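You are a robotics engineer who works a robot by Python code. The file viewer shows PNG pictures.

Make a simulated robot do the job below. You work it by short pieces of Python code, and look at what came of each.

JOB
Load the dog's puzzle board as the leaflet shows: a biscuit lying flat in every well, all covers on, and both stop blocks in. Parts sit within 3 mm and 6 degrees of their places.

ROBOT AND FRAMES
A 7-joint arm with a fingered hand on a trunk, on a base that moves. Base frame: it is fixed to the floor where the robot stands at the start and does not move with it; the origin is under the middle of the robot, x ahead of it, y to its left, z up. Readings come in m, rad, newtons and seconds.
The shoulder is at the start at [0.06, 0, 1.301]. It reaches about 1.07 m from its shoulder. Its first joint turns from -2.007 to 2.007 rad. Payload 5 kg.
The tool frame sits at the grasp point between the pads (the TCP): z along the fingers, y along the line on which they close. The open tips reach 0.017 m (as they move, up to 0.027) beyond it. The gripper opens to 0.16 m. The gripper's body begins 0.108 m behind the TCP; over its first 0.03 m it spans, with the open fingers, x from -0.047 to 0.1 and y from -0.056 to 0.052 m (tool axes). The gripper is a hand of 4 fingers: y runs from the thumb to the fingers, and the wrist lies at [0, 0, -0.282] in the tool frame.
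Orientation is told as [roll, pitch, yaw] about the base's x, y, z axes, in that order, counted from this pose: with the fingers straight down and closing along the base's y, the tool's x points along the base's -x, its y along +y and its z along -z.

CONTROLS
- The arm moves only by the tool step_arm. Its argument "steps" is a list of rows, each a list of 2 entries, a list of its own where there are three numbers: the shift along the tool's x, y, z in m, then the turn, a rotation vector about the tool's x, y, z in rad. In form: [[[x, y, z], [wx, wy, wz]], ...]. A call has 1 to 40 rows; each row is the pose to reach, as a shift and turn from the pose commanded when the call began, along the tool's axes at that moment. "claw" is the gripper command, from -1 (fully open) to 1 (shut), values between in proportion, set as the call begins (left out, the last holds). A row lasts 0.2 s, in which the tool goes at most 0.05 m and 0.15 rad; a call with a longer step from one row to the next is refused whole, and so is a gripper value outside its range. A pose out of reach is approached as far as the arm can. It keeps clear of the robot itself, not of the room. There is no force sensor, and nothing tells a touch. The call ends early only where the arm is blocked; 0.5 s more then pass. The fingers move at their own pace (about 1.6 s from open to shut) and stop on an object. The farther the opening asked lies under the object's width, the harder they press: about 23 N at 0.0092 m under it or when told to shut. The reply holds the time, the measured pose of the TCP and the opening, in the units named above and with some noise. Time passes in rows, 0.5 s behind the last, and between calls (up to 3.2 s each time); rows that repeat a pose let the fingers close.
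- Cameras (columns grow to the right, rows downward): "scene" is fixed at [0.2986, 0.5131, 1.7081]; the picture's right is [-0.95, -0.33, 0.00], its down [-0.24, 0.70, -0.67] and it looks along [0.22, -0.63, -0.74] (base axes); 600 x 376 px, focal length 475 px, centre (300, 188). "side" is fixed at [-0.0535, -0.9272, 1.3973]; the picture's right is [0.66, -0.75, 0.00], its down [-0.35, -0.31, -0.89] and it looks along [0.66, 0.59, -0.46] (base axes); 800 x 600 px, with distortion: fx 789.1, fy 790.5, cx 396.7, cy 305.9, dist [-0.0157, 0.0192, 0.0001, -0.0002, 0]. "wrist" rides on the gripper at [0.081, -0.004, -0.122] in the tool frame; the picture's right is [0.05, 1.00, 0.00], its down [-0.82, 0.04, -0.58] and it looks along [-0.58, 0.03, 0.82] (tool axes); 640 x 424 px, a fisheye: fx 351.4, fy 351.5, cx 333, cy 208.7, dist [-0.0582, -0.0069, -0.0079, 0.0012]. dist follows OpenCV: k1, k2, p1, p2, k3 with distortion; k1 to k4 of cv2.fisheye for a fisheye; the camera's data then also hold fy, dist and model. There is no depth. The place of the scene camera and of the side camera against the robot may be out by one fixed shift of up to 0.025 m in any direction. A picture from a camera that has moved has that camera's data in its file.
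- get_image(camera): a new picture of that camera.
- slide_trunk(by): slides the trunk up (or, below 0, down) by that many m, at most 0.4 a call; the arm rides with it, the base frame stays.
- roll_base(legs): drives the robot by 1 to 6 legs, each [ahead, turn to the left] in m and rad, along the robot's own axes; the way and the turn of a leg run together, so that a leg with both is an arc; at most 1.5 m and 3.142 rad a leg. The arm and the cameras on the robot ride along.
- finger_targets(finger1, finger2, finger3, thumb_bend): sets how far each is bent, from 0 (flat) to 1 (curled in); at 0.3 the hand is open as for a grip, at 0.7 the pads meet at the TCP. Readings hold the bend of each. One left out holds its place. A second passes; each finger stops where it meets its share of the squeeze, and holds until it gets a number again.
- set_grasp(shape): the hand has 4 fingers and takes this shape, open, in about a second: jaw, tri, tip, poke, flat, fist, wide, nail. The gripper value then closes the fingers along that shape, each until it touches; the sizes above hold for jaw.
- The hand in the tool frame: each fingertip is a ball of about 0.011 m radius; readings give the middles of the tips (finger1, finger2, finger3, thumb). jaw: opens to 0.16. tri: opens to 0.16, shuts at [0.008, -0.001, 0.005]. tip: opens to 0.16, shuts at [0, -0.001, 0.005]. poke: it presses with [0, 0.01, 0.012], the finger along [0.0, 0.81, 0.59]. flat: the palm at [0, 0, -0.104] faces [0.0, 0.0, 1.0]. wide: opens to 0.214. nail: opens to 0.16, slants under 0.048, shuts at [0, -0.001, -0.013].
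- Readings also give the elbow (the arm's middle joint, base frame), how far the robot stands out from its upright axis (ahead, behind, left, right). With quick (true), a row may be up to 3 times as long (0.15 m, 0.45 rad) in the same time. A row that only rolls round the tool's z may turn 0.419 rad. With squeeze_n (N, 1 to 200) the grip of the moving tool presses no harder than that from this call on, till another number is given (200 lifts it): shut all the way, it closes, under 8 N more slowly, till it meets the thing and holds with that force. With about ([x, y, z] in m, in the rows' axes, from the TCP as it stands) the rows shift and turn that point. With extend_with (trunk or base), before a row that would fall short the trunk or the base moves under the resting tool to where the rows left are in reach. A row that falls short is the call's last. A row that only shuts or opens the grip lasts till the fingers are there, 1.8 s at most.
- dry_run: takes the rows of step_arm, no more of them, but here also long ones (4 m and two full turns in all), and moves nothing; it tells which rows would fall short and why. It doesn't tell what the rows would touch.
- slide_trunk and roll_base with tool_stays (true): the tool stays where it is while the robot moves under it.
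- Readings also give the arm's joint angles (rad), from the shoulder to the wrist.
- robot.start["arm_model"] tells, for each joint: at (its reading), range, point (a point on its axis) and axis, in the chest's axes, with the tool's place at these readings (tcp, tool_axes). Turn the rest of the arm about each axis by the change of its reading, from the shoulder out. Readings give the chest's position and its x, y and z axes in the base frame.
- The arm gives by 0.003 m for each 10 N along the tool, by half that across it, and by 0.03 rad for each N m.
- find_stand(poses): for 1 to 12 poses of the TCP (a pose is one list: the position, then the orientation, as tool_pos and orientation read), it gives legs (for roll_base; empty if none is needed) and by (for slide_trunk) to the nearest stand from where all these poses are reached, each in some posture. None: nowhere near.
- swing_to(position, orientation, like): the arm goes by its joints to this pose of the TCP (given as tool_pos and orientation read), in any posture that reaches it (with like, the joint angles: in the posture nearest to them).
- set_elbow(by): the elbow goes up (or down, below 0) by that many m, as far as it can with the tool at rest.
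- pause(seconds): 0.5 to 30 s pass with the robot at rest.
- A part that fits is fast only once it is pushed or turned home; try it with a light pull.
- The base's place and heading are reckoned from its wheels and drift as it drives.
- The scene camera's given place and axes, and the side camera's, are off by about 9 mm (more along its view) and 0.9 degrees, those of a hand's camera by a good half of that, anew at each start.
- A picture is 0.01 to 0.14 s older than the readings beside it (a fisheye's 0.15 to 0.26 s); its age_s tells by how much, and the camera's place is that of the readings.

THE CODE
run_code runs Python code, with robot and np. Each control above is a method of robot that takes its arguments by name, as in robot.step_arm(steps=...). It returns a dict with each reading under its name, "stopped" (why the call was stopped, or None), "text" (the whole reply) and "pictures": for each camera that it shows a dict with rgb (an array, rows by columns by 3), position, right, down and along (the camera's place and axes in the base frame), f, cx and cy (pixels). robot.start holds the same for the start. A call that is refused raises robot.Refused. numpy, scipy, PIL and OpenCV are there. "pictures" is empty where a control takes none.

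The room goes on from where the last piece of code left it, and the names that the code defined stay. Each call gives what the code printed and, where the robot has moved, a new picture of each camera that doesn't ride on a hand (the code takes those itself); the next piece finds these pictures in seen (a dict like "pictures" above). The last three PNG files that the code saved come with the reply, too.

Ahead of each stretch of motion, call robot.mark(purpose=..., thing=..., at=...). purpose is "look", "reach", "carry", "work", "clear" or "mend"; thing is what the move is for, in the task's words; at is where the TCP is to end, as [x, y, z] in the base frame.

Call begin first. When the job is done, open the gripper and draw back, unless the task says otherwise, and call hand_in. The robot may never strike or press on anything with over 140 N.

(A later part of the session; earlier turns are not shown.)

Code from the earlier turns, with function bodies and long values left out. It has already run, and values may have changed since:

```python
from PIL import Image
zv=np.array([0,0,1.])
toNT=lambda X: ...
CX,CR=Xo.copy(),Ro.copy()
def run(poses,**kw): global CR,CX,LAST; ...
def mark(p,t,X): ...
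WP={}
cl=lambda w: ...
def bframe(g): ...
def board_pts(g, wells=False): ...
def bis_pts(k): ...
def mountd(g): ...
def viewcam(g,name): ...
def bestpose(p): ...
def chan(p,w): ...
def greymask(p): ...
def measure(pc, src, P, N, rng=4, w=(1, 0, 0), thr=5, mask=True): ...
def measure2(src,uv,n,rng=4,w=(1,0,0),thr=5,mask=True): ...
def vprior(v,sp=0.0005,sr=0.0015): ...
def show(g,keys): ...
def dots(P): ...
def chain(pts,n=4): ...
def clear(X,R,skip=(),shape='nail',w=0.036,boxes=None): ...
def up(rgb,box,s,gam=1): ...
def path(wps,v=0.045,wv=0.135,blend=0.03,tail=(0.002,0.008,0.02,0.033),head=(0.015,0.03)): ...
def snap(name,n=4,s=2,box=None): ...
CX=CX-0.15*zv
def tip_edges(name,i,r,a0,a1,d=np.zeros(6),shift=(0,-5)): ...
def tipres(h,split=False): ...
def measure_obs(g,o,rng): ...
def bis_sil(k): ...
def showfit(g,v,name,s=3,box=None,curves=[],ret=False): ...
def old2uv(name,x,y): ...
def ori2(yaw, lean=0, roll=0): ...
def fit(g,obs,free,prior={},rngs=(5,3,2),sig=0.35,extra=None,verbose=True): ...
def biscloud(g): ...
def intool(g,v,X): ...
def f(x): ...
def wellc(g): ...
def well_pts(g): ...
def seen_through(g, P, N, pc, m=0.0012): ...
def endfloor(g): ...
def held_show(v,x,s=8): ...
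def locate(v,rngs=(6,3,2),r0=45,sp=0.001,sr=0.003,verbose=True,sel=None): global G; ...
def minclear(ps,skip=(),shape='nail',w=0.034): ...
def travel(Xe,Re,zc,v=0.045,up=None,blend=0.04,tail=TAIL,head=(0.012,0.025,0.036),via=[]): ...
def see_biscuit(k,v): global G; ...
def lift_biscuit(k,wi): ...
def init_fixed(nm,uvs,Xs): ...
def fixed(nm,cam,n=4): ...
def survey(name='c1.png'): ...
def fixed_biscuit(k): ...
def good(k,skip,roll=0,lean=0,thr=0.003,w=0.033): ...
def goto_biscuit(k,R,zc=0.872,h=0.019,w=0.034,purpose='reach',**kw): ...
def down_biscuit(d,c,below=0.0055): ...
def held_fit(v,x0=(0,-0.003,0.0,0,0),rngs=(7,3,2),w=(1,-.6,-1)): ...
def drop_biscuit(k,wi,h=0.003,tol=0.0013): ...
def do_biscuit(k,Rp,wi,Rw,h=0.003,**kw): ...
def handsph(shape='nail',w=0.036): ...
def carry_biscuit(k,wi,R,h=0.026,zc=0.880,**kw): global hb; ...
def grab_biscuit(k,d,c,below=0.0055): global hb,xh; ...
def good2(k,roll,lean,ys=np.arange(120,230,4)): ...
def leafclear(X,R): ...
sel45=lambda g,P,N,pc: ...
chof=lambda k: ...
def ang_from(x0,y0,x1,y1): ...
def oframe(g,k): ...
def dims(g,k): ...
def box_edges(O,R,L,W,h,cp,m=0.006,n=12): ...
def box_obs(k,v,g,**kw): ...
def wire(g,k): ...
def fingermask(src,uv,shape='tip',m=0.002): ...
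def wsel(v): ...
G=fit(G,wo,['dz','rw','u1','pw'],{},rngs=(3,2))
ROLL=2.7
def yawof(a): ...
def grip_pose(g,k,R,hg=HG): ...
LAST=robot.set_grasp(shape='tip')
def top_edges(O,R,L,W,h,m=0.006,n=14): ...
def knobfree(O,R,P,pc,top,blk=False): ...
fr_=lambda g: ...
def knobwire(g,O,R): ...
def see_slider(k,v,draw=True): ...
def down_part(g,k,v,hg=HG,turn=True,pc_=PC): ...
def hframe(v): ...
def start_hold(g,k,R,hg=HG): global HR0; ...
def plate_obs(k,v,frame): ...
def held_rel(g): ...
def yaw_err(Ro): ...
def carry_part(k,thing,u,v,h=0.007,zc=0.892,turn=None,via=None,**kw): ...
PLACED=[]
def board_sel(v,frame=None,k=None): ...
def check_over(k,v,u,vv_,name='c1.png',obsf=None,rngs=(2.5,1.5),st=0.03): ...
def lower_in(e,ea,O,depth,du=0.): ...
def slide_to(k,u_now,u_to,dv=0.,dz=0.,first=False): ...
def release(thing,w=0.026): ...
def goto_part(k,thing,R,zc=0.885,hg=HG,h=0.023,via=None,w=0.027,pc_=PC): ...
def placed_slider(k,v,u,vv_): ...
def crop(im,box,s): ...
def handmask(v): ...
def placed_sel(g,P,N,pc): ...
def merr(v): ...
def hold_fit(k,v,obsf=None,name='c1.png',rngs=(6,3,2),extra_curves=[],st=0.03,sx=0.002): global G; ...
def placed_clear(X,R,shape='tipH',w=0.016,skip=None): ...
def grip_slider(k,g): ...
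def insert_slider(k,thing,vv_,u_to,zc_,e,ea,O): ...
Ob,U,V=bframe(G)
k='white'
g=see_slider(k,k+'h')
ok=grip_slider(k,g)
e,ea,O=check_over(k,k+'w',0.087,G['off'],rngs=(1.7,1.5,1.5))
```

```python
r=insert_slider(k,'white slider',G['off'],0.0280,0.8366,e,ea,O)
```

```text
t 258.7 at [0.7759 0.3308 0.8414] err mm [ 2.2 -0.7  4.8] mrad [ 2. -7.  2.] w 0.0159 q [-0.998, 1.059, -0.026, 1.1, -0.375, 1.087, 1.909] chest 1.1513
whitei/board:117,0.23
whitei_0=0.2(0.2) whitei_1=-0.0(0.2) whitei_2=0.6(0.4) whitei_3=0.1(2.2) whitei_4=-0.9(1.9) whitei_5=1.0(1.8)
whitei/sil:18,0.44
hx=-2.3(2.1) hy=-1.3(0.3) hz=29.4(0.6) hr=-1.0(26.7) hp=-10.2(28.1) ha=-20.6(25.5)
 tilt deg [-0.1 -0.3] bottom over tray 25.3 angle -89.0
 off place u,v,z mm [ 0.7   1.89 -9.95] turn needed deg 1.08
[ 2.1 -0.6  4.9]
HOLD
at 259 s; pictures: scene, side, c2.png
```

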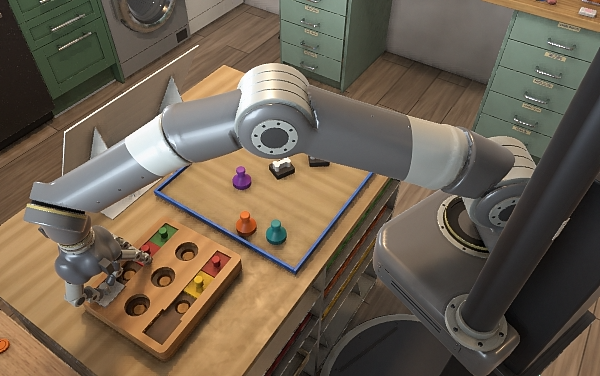

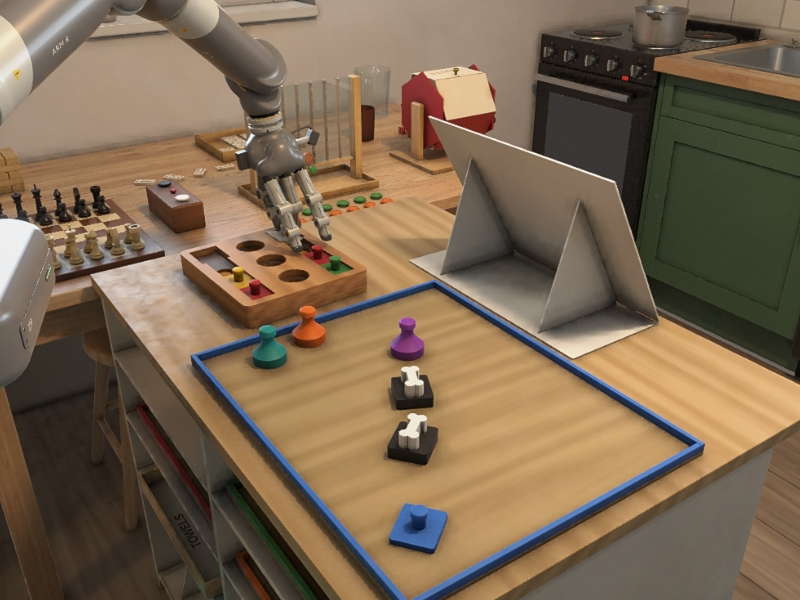

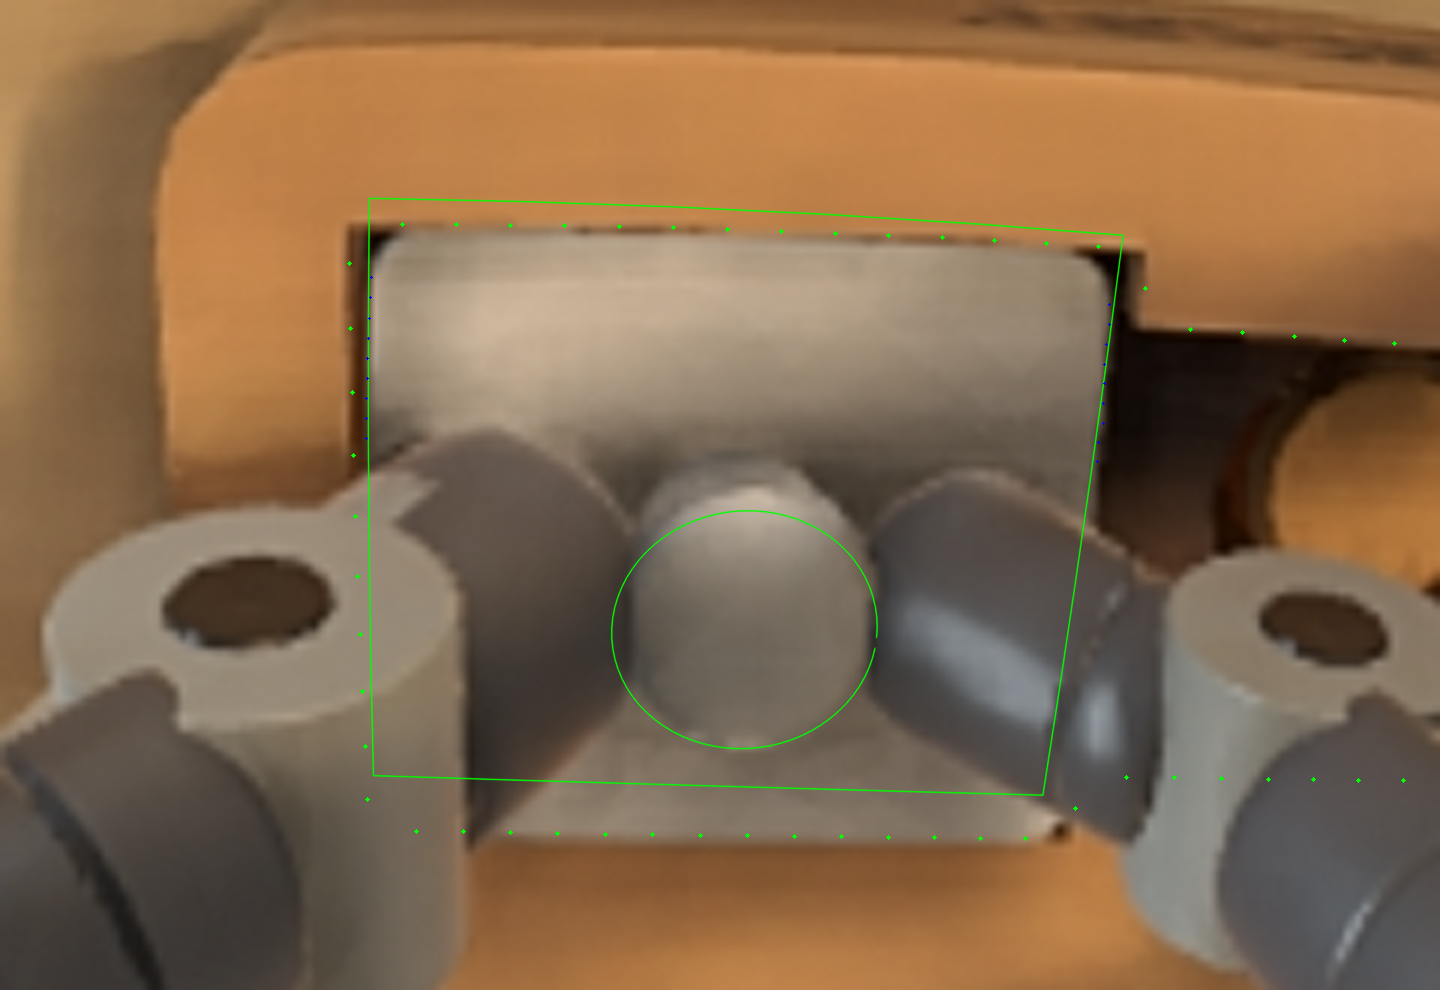

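```python
v='whitei'; Gw=dict(G)
G.update(hx=-0.0078,hy=-0.001,hz=0.0265,hp=-0.24,hr=-0.005,ha=0.)
O,R=hold_fit(k,v,None,'c1.png',(3,2,1.5),dots(board_pts(G)[0]),0.5,sx=0.003)
Ob,U,V=bframe(G); L,W,h=dims(G,k)
for sy in(-1,1):
    for z in(0,h):
        p=O+R@[0,sy*W/2,z]; print(sy,z,'v',round(((p-Ob)@V-G['off'])*1000,1),'z',round((p[2]-G['zb'])*1000,1))
print('centre',round(((O-Ob)@U-0.087)*1000,1),round(((O-Ob)@V-G['off'])*1000,1),round((O[2]-G['zb'])*1000,1),'hand',toNT(viewcam(G,v)['Xt']).round(4),toNT(CX).round(4))
cd=fixed('Dm','side',6); cs=fixed('Sm','scene',6)
Image.fromarray(np.hstack([crop(WP['Dm']['rgb'],(250,200,330,270),9),crop(WP['Sm']['rgb'],(70,255,140,325),9)])).save('c2.png')
```

```text
whitei/sil:16,0.31 whitei/far:1,0.06
hx=-4.6(0.8) hy=-1.1(0.4) hz=28.4(1.0) hr=-29.6(64.8) hp=-90.9(75.1) ha=-9.1(27.7)
 tilt deg [ 1.6 -4.9] bottom over tray 26.1 angle -88.6
-1 0 v -25.3 z -7.0
-1 0.007 v -24.7 z -0.1
1 0 v 24.4 z -11.3
1 0.007 v 25.0 z -4.3
centre 0.6 -0.4 -9.2 hand [0.7752 0.3312 0.8405] [0.7737 0.3315 0.8366]
at 259 s; pictures: c1.png, c2.png
```

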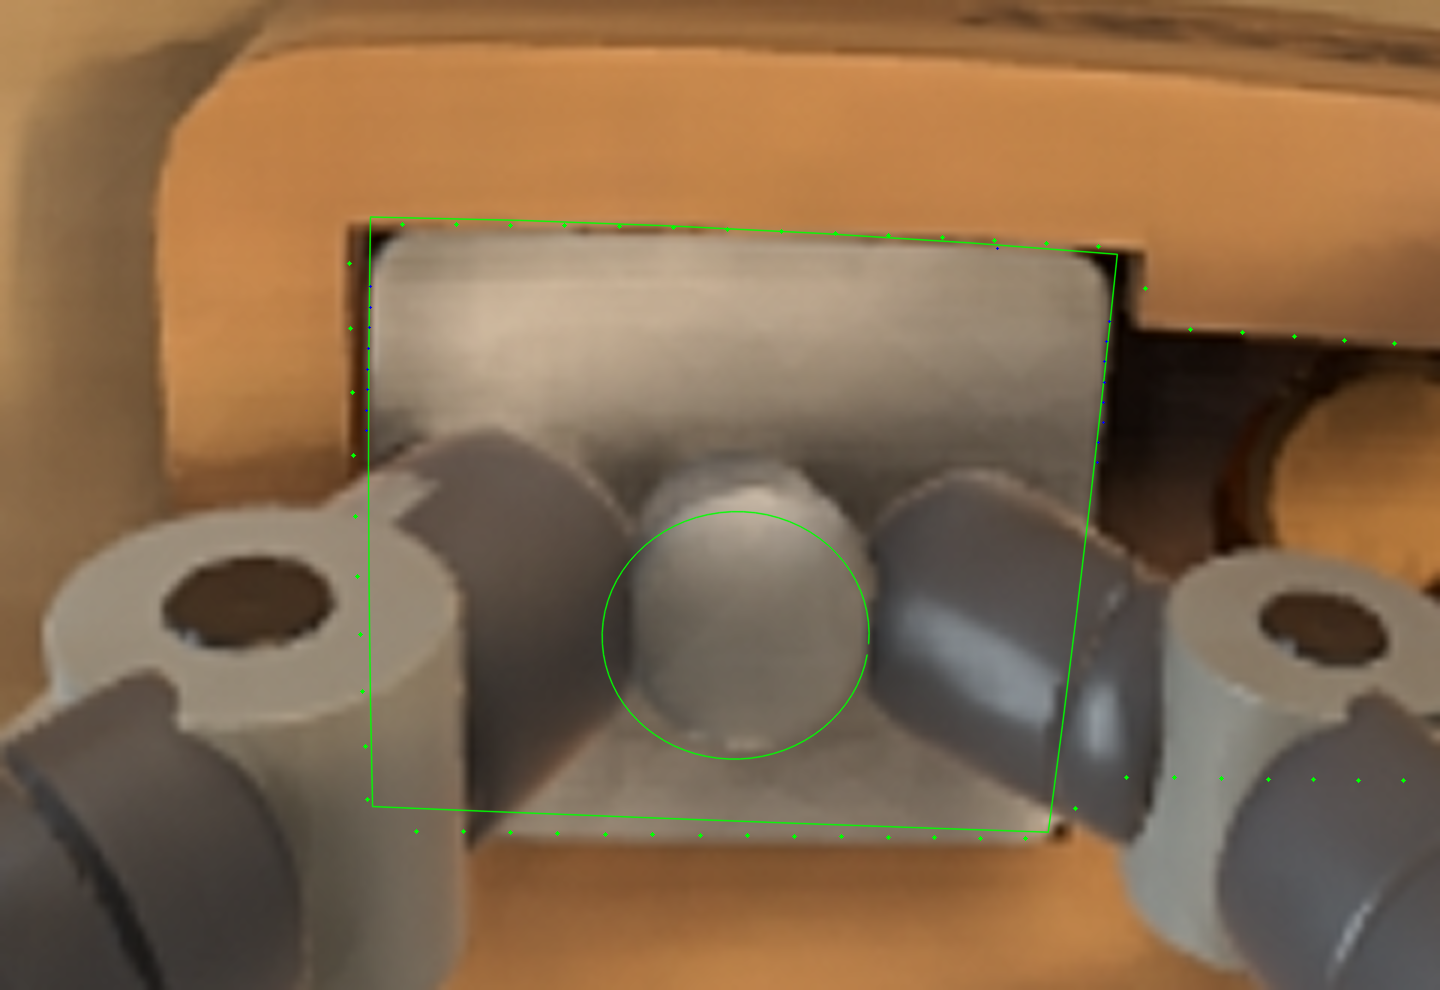

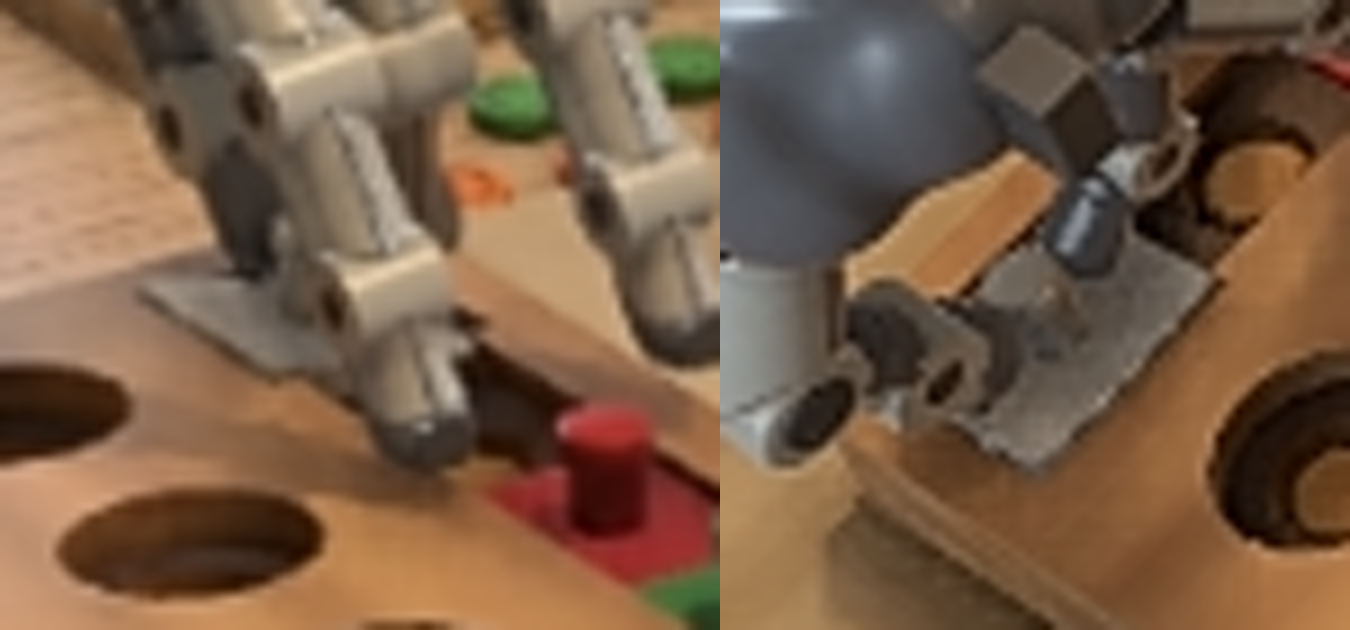

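```python
Ob,U,V=bframe(G); X0=CX.copy()
mark('mend','white slider',X0+0.0006*V)
run([(X0+a*V+b*zv,CR) for a,b in((0.002,0.0012),(0.0032,0.001),(0.003,0.),(0.0015,0.),(0.0006,0.))])
G.update(hx=-0.0029,hy=-0.001,hz=0.0278,hp=0.,hr=-0.005,ha=0.)
e,ea,O=check_over(k,k+'j',0.087,G['off'],rngs=(2,1.5)); print(merr(k+'j'))
```

```text
t 259.9 at [0.7762 0.331  0.8412] err mm [ 1.9 -0.6  4.6] mrad [ 2. -7.  2.] w 0.0164 q [-0.998, 1.063, -0.026, 1.094, -0.375, 1.091, 1.908] chest 1.1512
whitej/board:117,0.21
whitej_0=0.4(0.2) whitej_1=0.2(0.2) whitej_2=0.5(0.4) whitej_3=0.6(2.2) whitej_4=-0.5(1.9) whitej_5=1.4(1.8)
whitej/sil:17,0.21
hx=-2.2(2.1) hy=-0.4(0.3) hz=28.9(0.6) hr=-9.5(27.0) hp=-5.5(27.9) ha=25.4(24.4)
 tilt deg [ 0.4 -0.1] bottom over tray 25.6 angle -86.4
 off place u,v,z mm [ 0.28  2.52 -9.67] turn needed deg -1.54
[ 1.8 -0.5  4.8]
at 260 s; pictures: scene, side, c1.png
```

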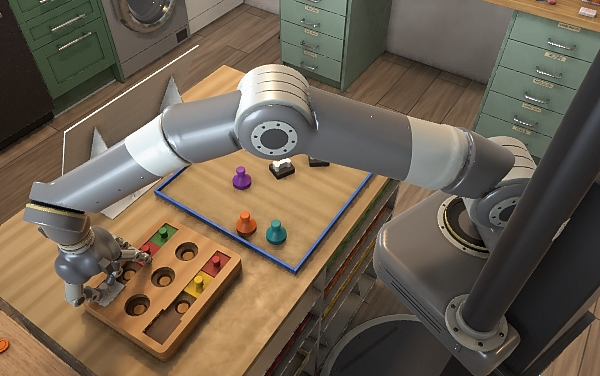

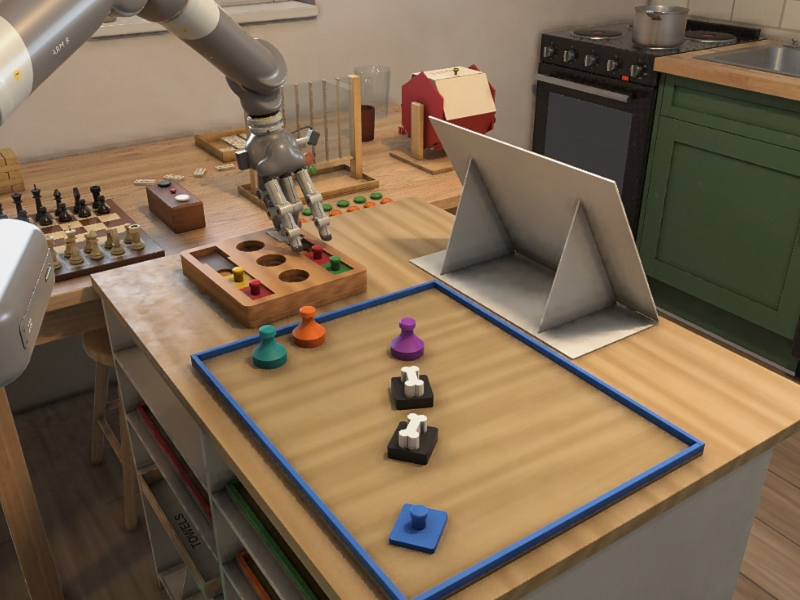

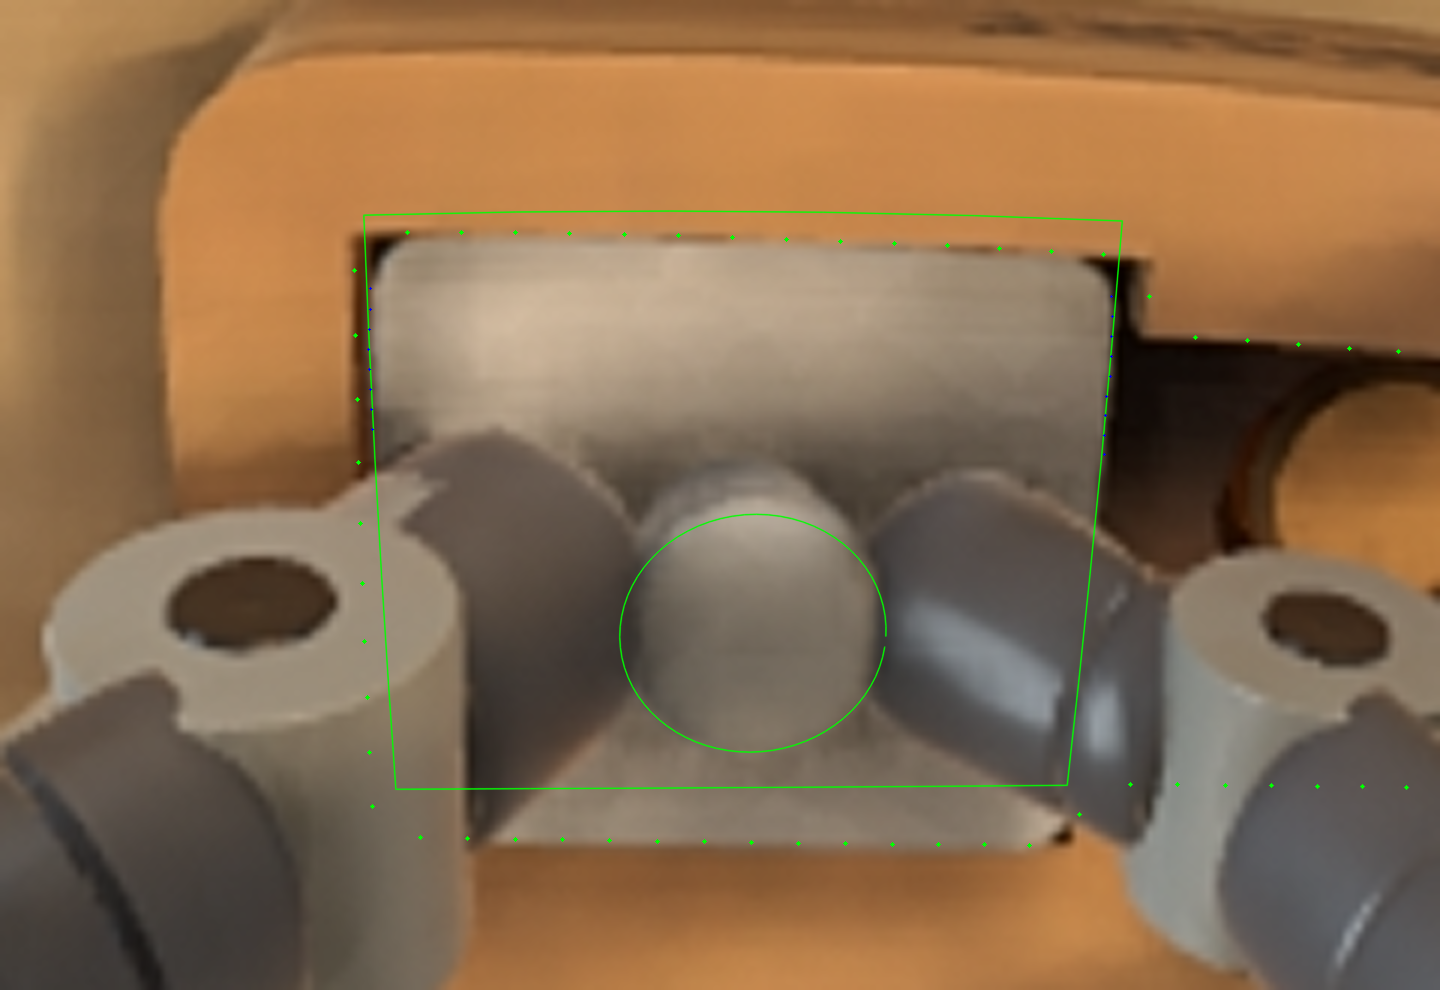

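```python
X0=CX.copy()   # aim n=0.7743, z=0.8366; hand measured +1.9 mm, +4.7 mm
mark('mend','white slider',X0)
run([(X0+a*V+b*zv,CR) for a,b in((0.0015,0.0035),(0.0026,0.0062),(0.0037,0.0064),(0.0037,0.0046),(0.0030,0.0030),(0.0017,0.0015),(0.0004,0.0003),(0.0001,0.))])
G.update(hx=-0.0029,hy=-0.001,hz=0.0278,hp=0.,hr=-0.005,ha=0.)
e,ea,O=check_over(k,k+'m',0.087,G['off'],rngs=(2,1.5)); print(merr(k+'m'))
```

```text
t 261.7 at [0.7739 0.331  0.8374] err mm [-0.5 -0.6  0.8] mrad [-4. -4.  2.] w 0.0158 q [-1.002, 1.065, -0.03, 1.098, -0.375, 1.087, 1.911] chest 1.1512
whitem/board:125,0.23
whitem_0=0.4(0.2) whitem_1=0.0(0.2) whitem_2=0.6(0.4) whitem_3=0.3(2.2) whitem_4=-0.6(1.8) whitem_5=1.1(1.6)
whitem/sil:24,0.16 whitem/far:4,0.38
hx=-3.1(0.3) hy=-0.9(0.2) hz=27.8(0.4) hr=-15.9(22.8) hp=-6.3(12.5) ha=12.3(16.0)
 tilt deg [ 1.  -0.2] bottom over tray 23.9 angle -87.1
 off place u,v,z mm [  0.55   0.18 -11.36] turn needed deg -0.75
[-0.4 -0.6  0.6]
at 262 s; pictures: scene, side, c1.png
```

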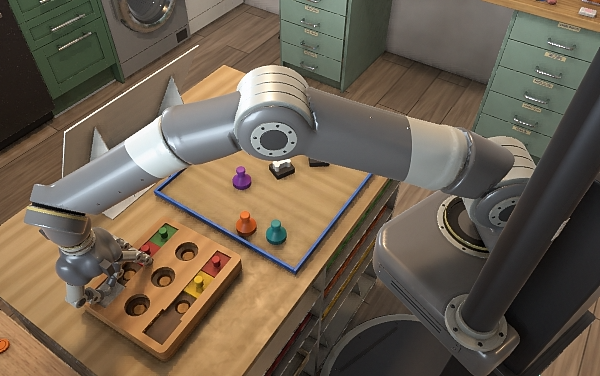

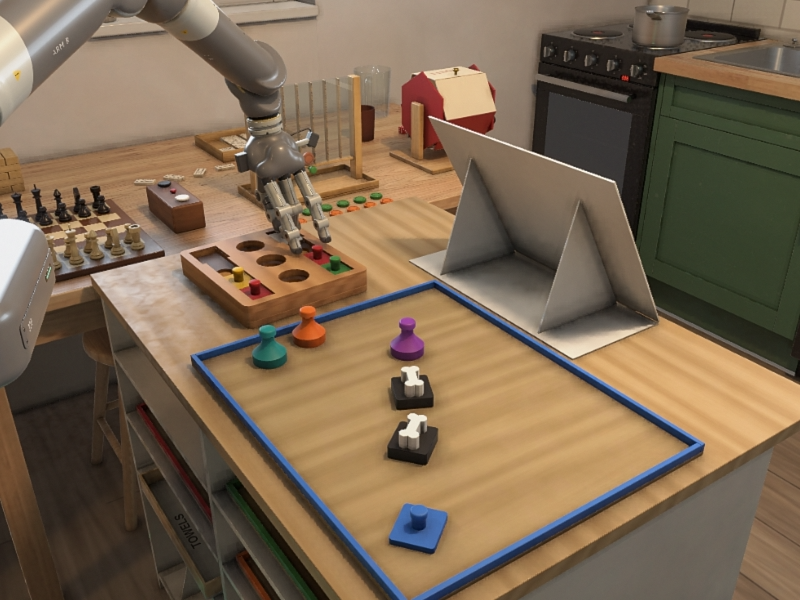

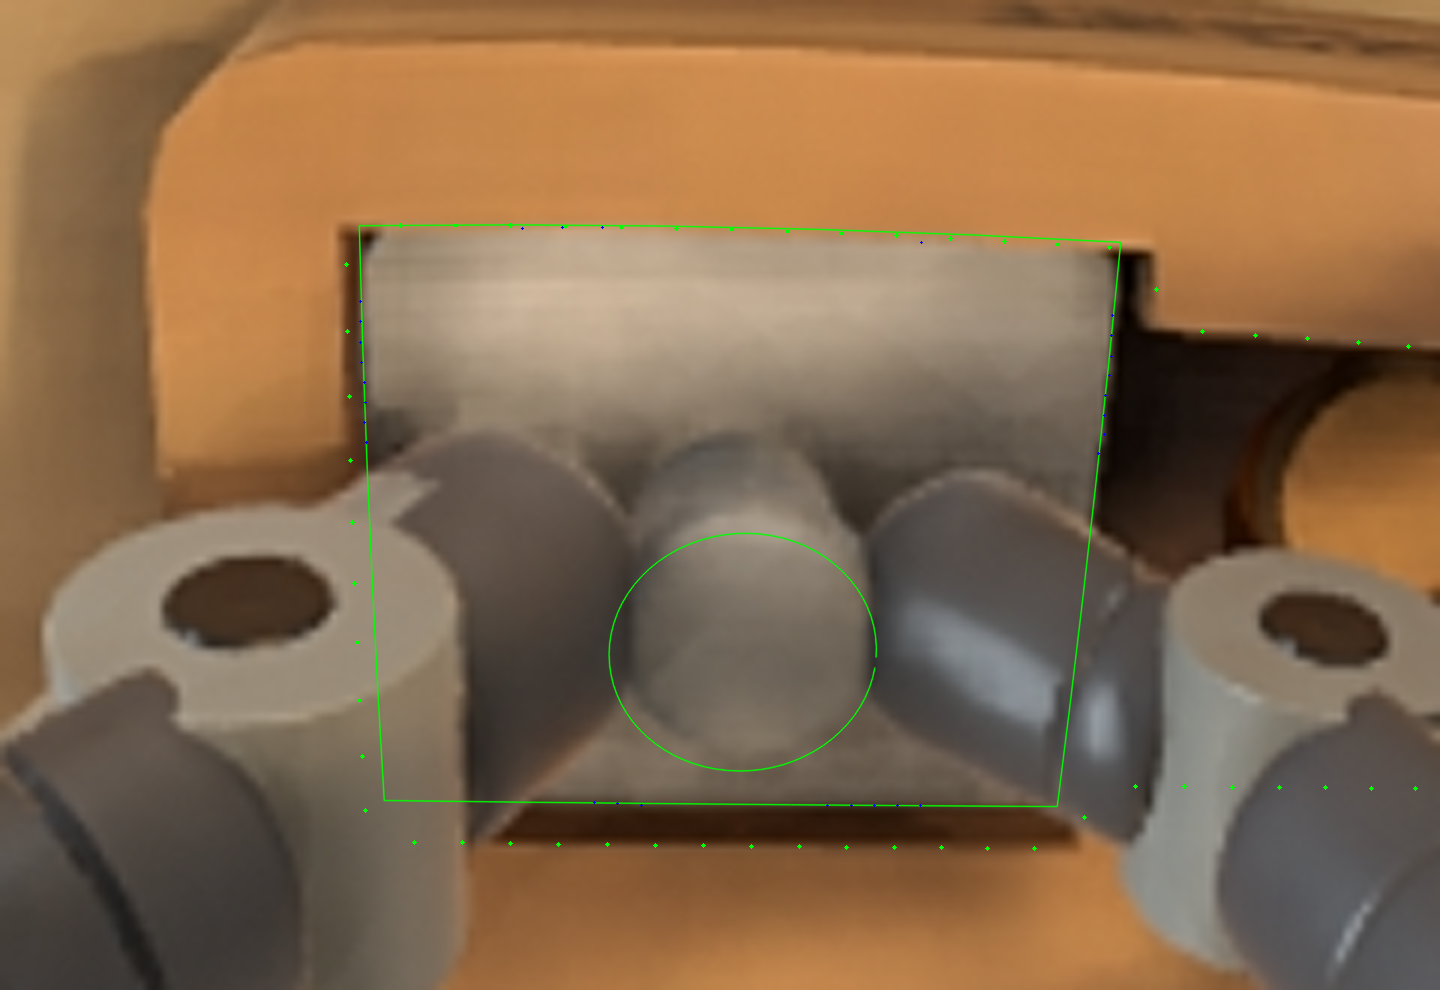

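```python
def slide_home(k,thing,vv_,u_to,e,dz0=-0.0002):
    Ob,U,V=bframe(G); mark('work',thing,CX-(0.087-u_to)*U); u0=0.087+e[0]
    X0=CX+dz0*zv
    run([(X0-s*U,CR) for s in(0.001,0.005,0.010,0.012)])
    e,ea,O=check_over(k,k+'k',u0-0.012,vv_,name='c2.png',rngs=(2,1.5)); m=merr(k+'k'); print(m)
    if not(e[0]<0.003 and m[2]<2.2): print('HOLD2'); return None
    slide_to(k,u0-0.012+0.0008,u_to,dv=-float(np.clip(e[1],-0.001,0.001))*0.7,dz=0.0003-dz0)
    r=check_over(k,k+'l',u_to,vv_,rngs=(2,1.5)); print(merr(k+'l')); return r
r=slide_home(k,'white slider',G['off'],0.0278,e,dz0=-0.0004)
```

```text
t 262.8 at [0.7745 0.3195 0.8366] err mm [-0.3 -0.1  0.4] mrad [-2. -4.  2.] w 0.0158 q [-0.988, 1.047, -0.028, 1.136, -0.367, 1.061, 1.906] chest 1.1512
whitek/board:136,0.22
whitek_0=0.1(0.2) whitek_1=1.7(0.1) whitek_2=-0.6(0.3) whitek_3=0.6(2.0) whitek_4=-0.6(1.7) whitek_5=-0.0(1.2)
whitek/sil:23,0.21 whitek/far:10,0.47
hx=-2.2(0.2) hy=-1.0(0.2) hz=27.6(0.4) hr=-10.3(22.3) hp=6.7(10.1) ha=15.2(14.6)
 tilt deg [0.6 0.6] bottom over tray 23.2 angle -87.0
 off place u,v,z mm [  2.07   0.28 -12.09] turn needed deg -0.94
[-0.7 -0.1  1.4]
t 264.4 at [0.7763 0.2711 0.8365] err mm [-0.2  0.1 -0.4] mrad [-2. -3.  2.] w 0.0157 q [-0.911, 0.981, 0.002, 1.269, -0.377, 0.979, 1.895] chest 1.1506
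whitel/board:116,0.21
whitel_0=0.7(0.1) whitel_1=0.2(0.2) whitel_2=-0.2(0.2) whitel_3=-0.1(2.1) whitel_4=-0.7(1.6) whitel_5=-0.7(1.6)
whitel/sil:14,0.38
hx=-1.0(2.1) hy=-1.4(0.3) hz=27.8(0.6) hr=-15.5(27.0) hp=16.0(28.1) ha=-11.6(28.8)
 tilt deg [0.9 1.1] bottom over tray 23.3 angle -88.6
 off place u,v,z mm [  0.56   2.01 -11.93] turn needed deg 0.7
[-1.   0.4  0.2]
at 264 s; pictures: scene, side, c2.png, c1.png
```

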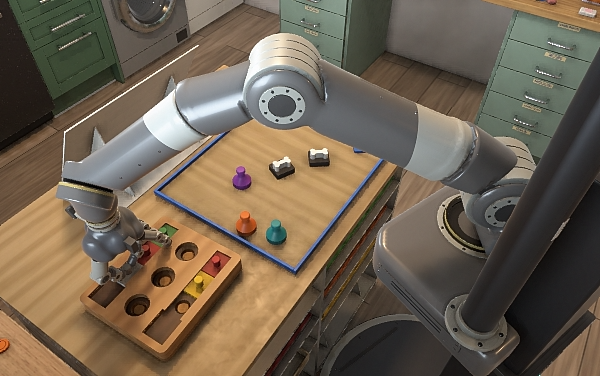

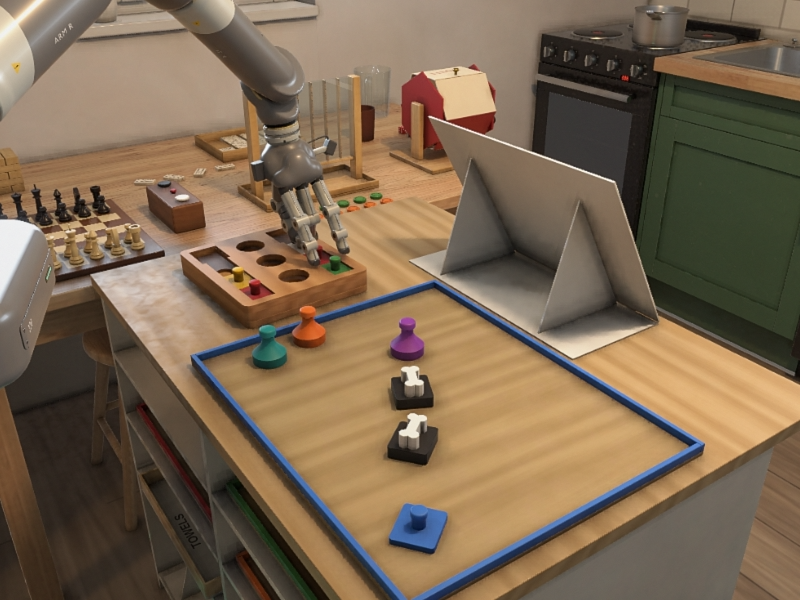

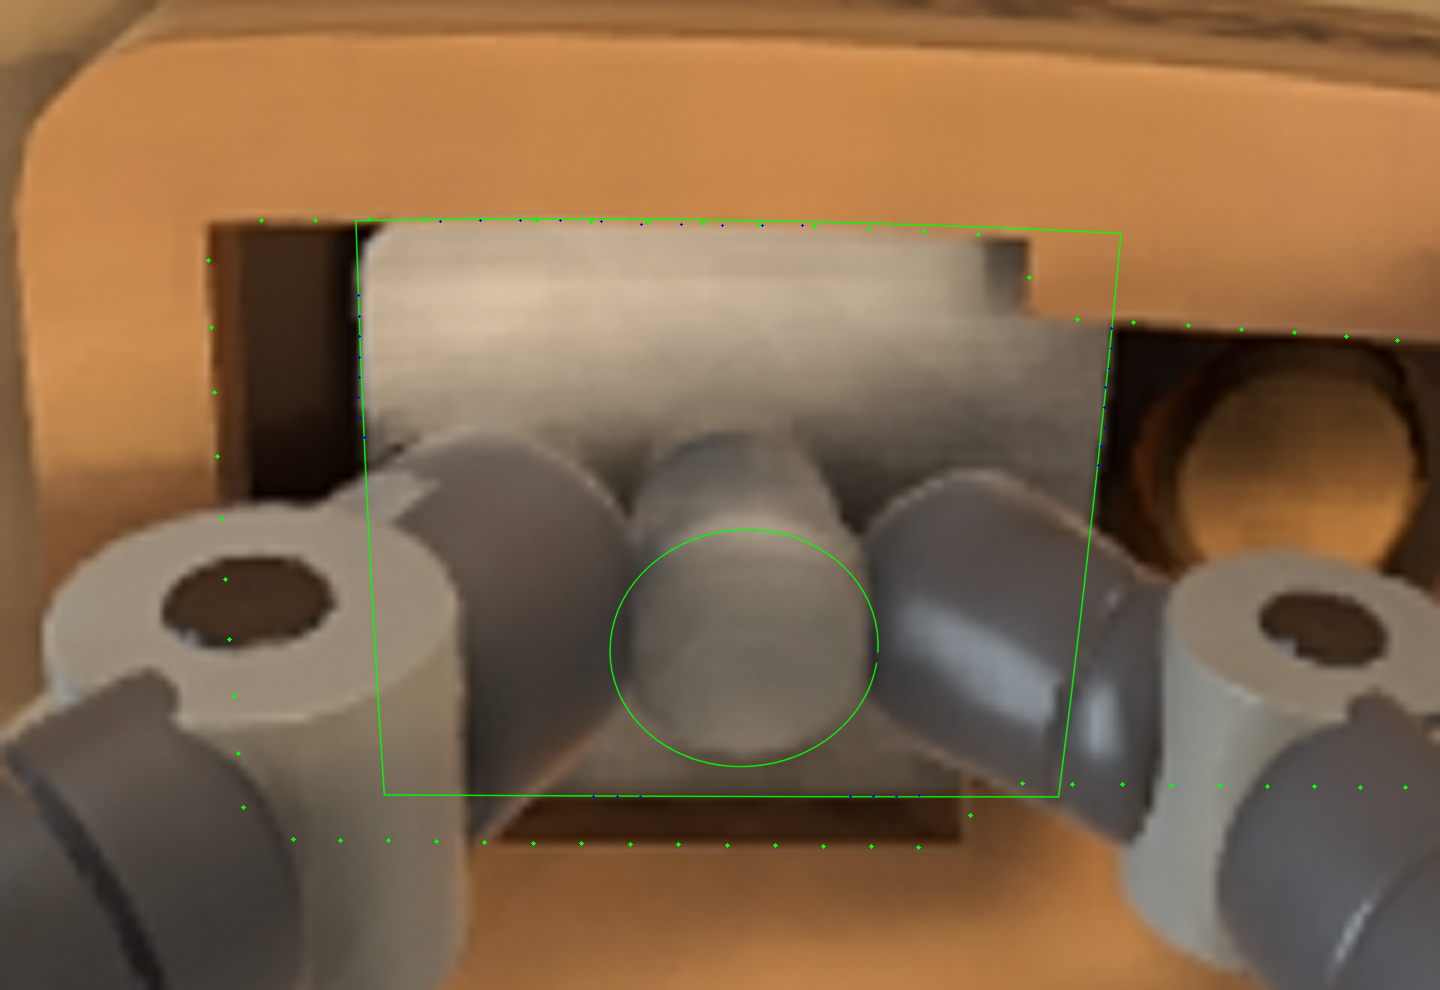

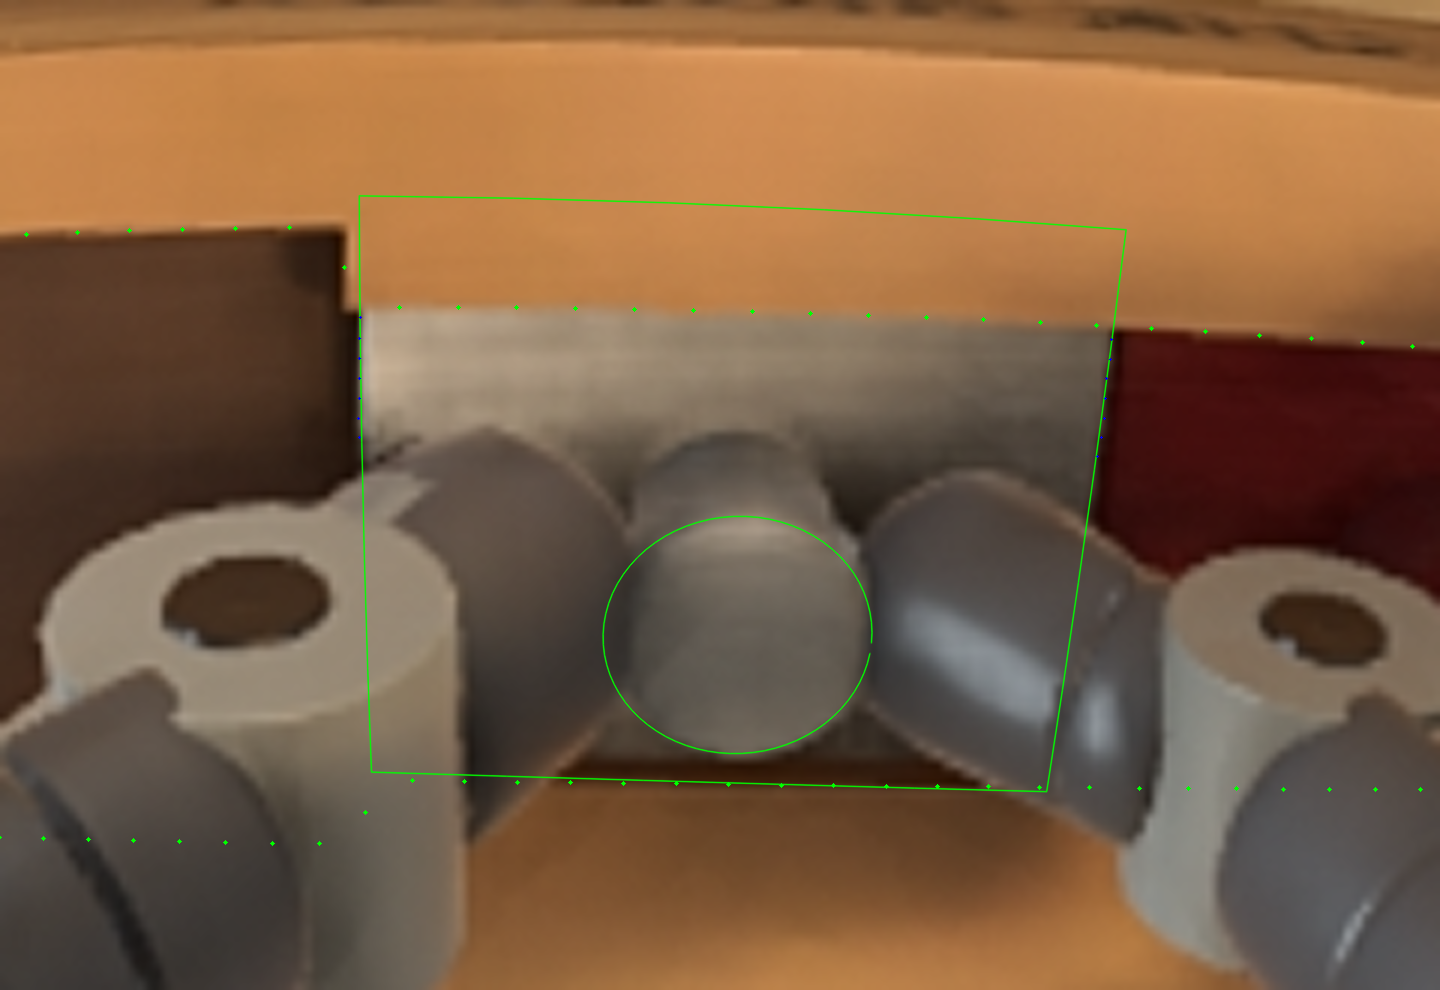

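```python
release('white slider'); PLACED.append((0.029,G['off'],'s')); snap(k+'y',3,0); placed_slider(k,k+'y',0.029,G['off'])
k='blue'
goto_part(k,'blue slider',ori2(yawof(G[k+'a']),5,ROLL),zc=0.885,w=0.026)
g=see_slider(k,k+'h')
```

```text
t 265.4 at [0.7769 0.2703 0.8381] err mm [ 0.5 -0.8  1.2] mrad [-4. -3.  2.] w 0.0232 q [-0.911, 0.981, 0.0, 1.269, -0.377, 0.981, 1.895] chest 1.1511
[[0.0297, 0.0951, 0.0044], [0.0001, 0.0224, 0.0062], [-0.0298, 0.0952, 0.0047], [-0.0006, -0.0238, 0.0036]]
white rests at u 27.5 place 29.0
24 rows (np.float64(0.03237017657610143), 'orange') leaf 0.1318202521186095 grip (np.float64(0.03021119426473062), 'box1') (np.float64(0.010398932492642447), 'box3') every row is in reach

t 270.3 at [ 0.5509 -0.407   0.8398] err mm [ 1.1 -1.7  1.3] mrad [-2. -1. -0.] w 0.0262 q [0.148, 0.632, -0.218, 2.011, 0.023, 0.504, 1.517] chest 1.1516
blueh/sil:43,0.14 blueh/far:16,0.25
blue from map mm/mrad [np.float64(2.2), np.float64(0.6), np.float64(-33.0)]
at 270 s; pictures: scene, side, c1.png
```

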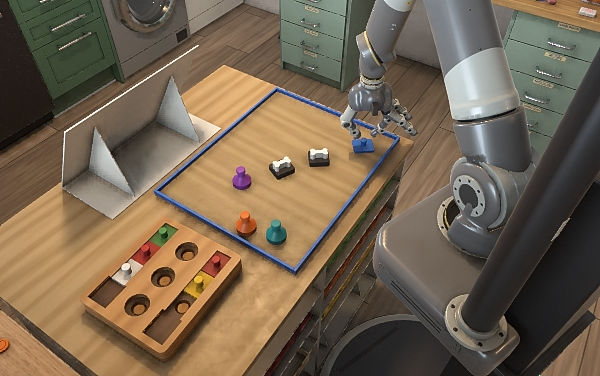

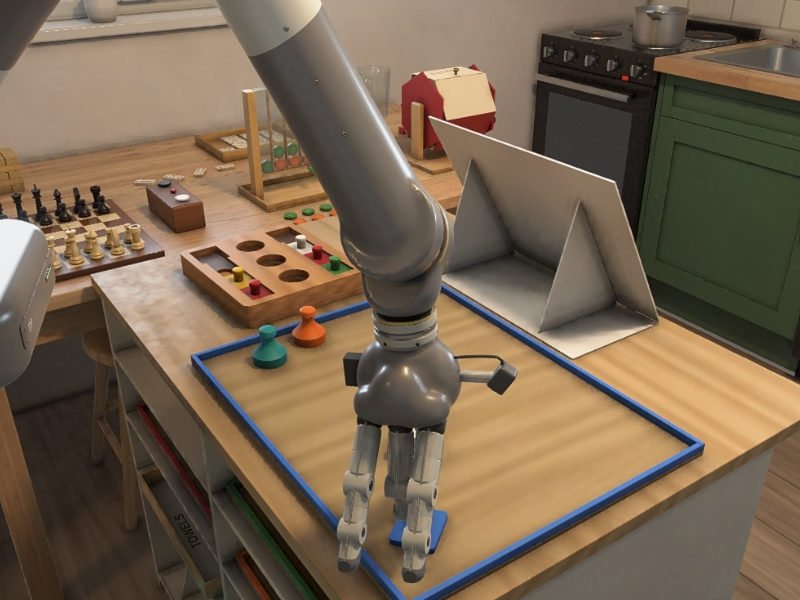

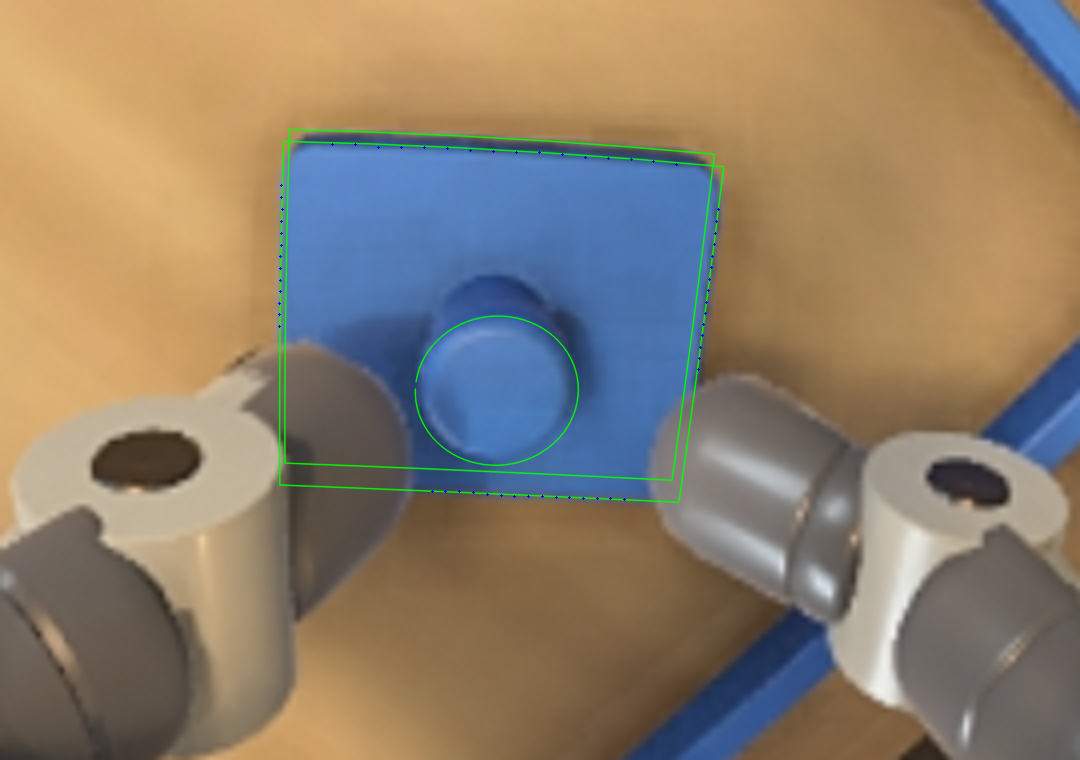

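```python
down_part(g,k,k+'h'); start_hold(g,k,CR); G.update(hx=-0.0030,hy=-0.0008,hz=0.0282)
run([(CX,CR)],claw=1,squeeze_n=10); print(LAST['fingertips'],CX[2]); snap(k+'g',3,0); O,R=hold_fit(k,k+'g',name='c2.png',rngs=(2,1.5,1.5))
```

```text
t 271.4 at [ 0.5527 -0.4036  0.8139] err mm [ 1.  -0.  -0.4] mrad [0. 2. 1.] w 0.0263 q [0.161, 0.688, -0.194, 2.0, 0.026, 0.457, 1.578] chest 1.1514
t 272.7 at [ 0.5525 -0.4038  0.8138] err mm [ 0.8 -0.2 -0.5] mrad [0. 2. 1.] w 0.0156 q [0.161, 0.688, -0.194, 2.0, 0.026, 0.456, 1.578] chest 1.1513
[[0.0303, 0.1127, -0.0057], [0.0001, 0.0171, 0.006], [-0.0298, 0.1123, -0.0066], [-0.0002, -0.0211, 0.0041]] 0.8142811359902198
blueg/sil:27,0.22 blueg/far:16,0.13 blueg/bot:16,0.47
hx=-1.9(0.2) hy=-1.5(0.2) hz=27.4(0.3) hr=-3.1(20.7) hp=-3.3(7.9) ha=5.1(10.5)
 tilt deg [-0.2  0.2] bottom over tray 1.0 angle 37.4
at 273 s; pictures: scene, side, c2.png
```

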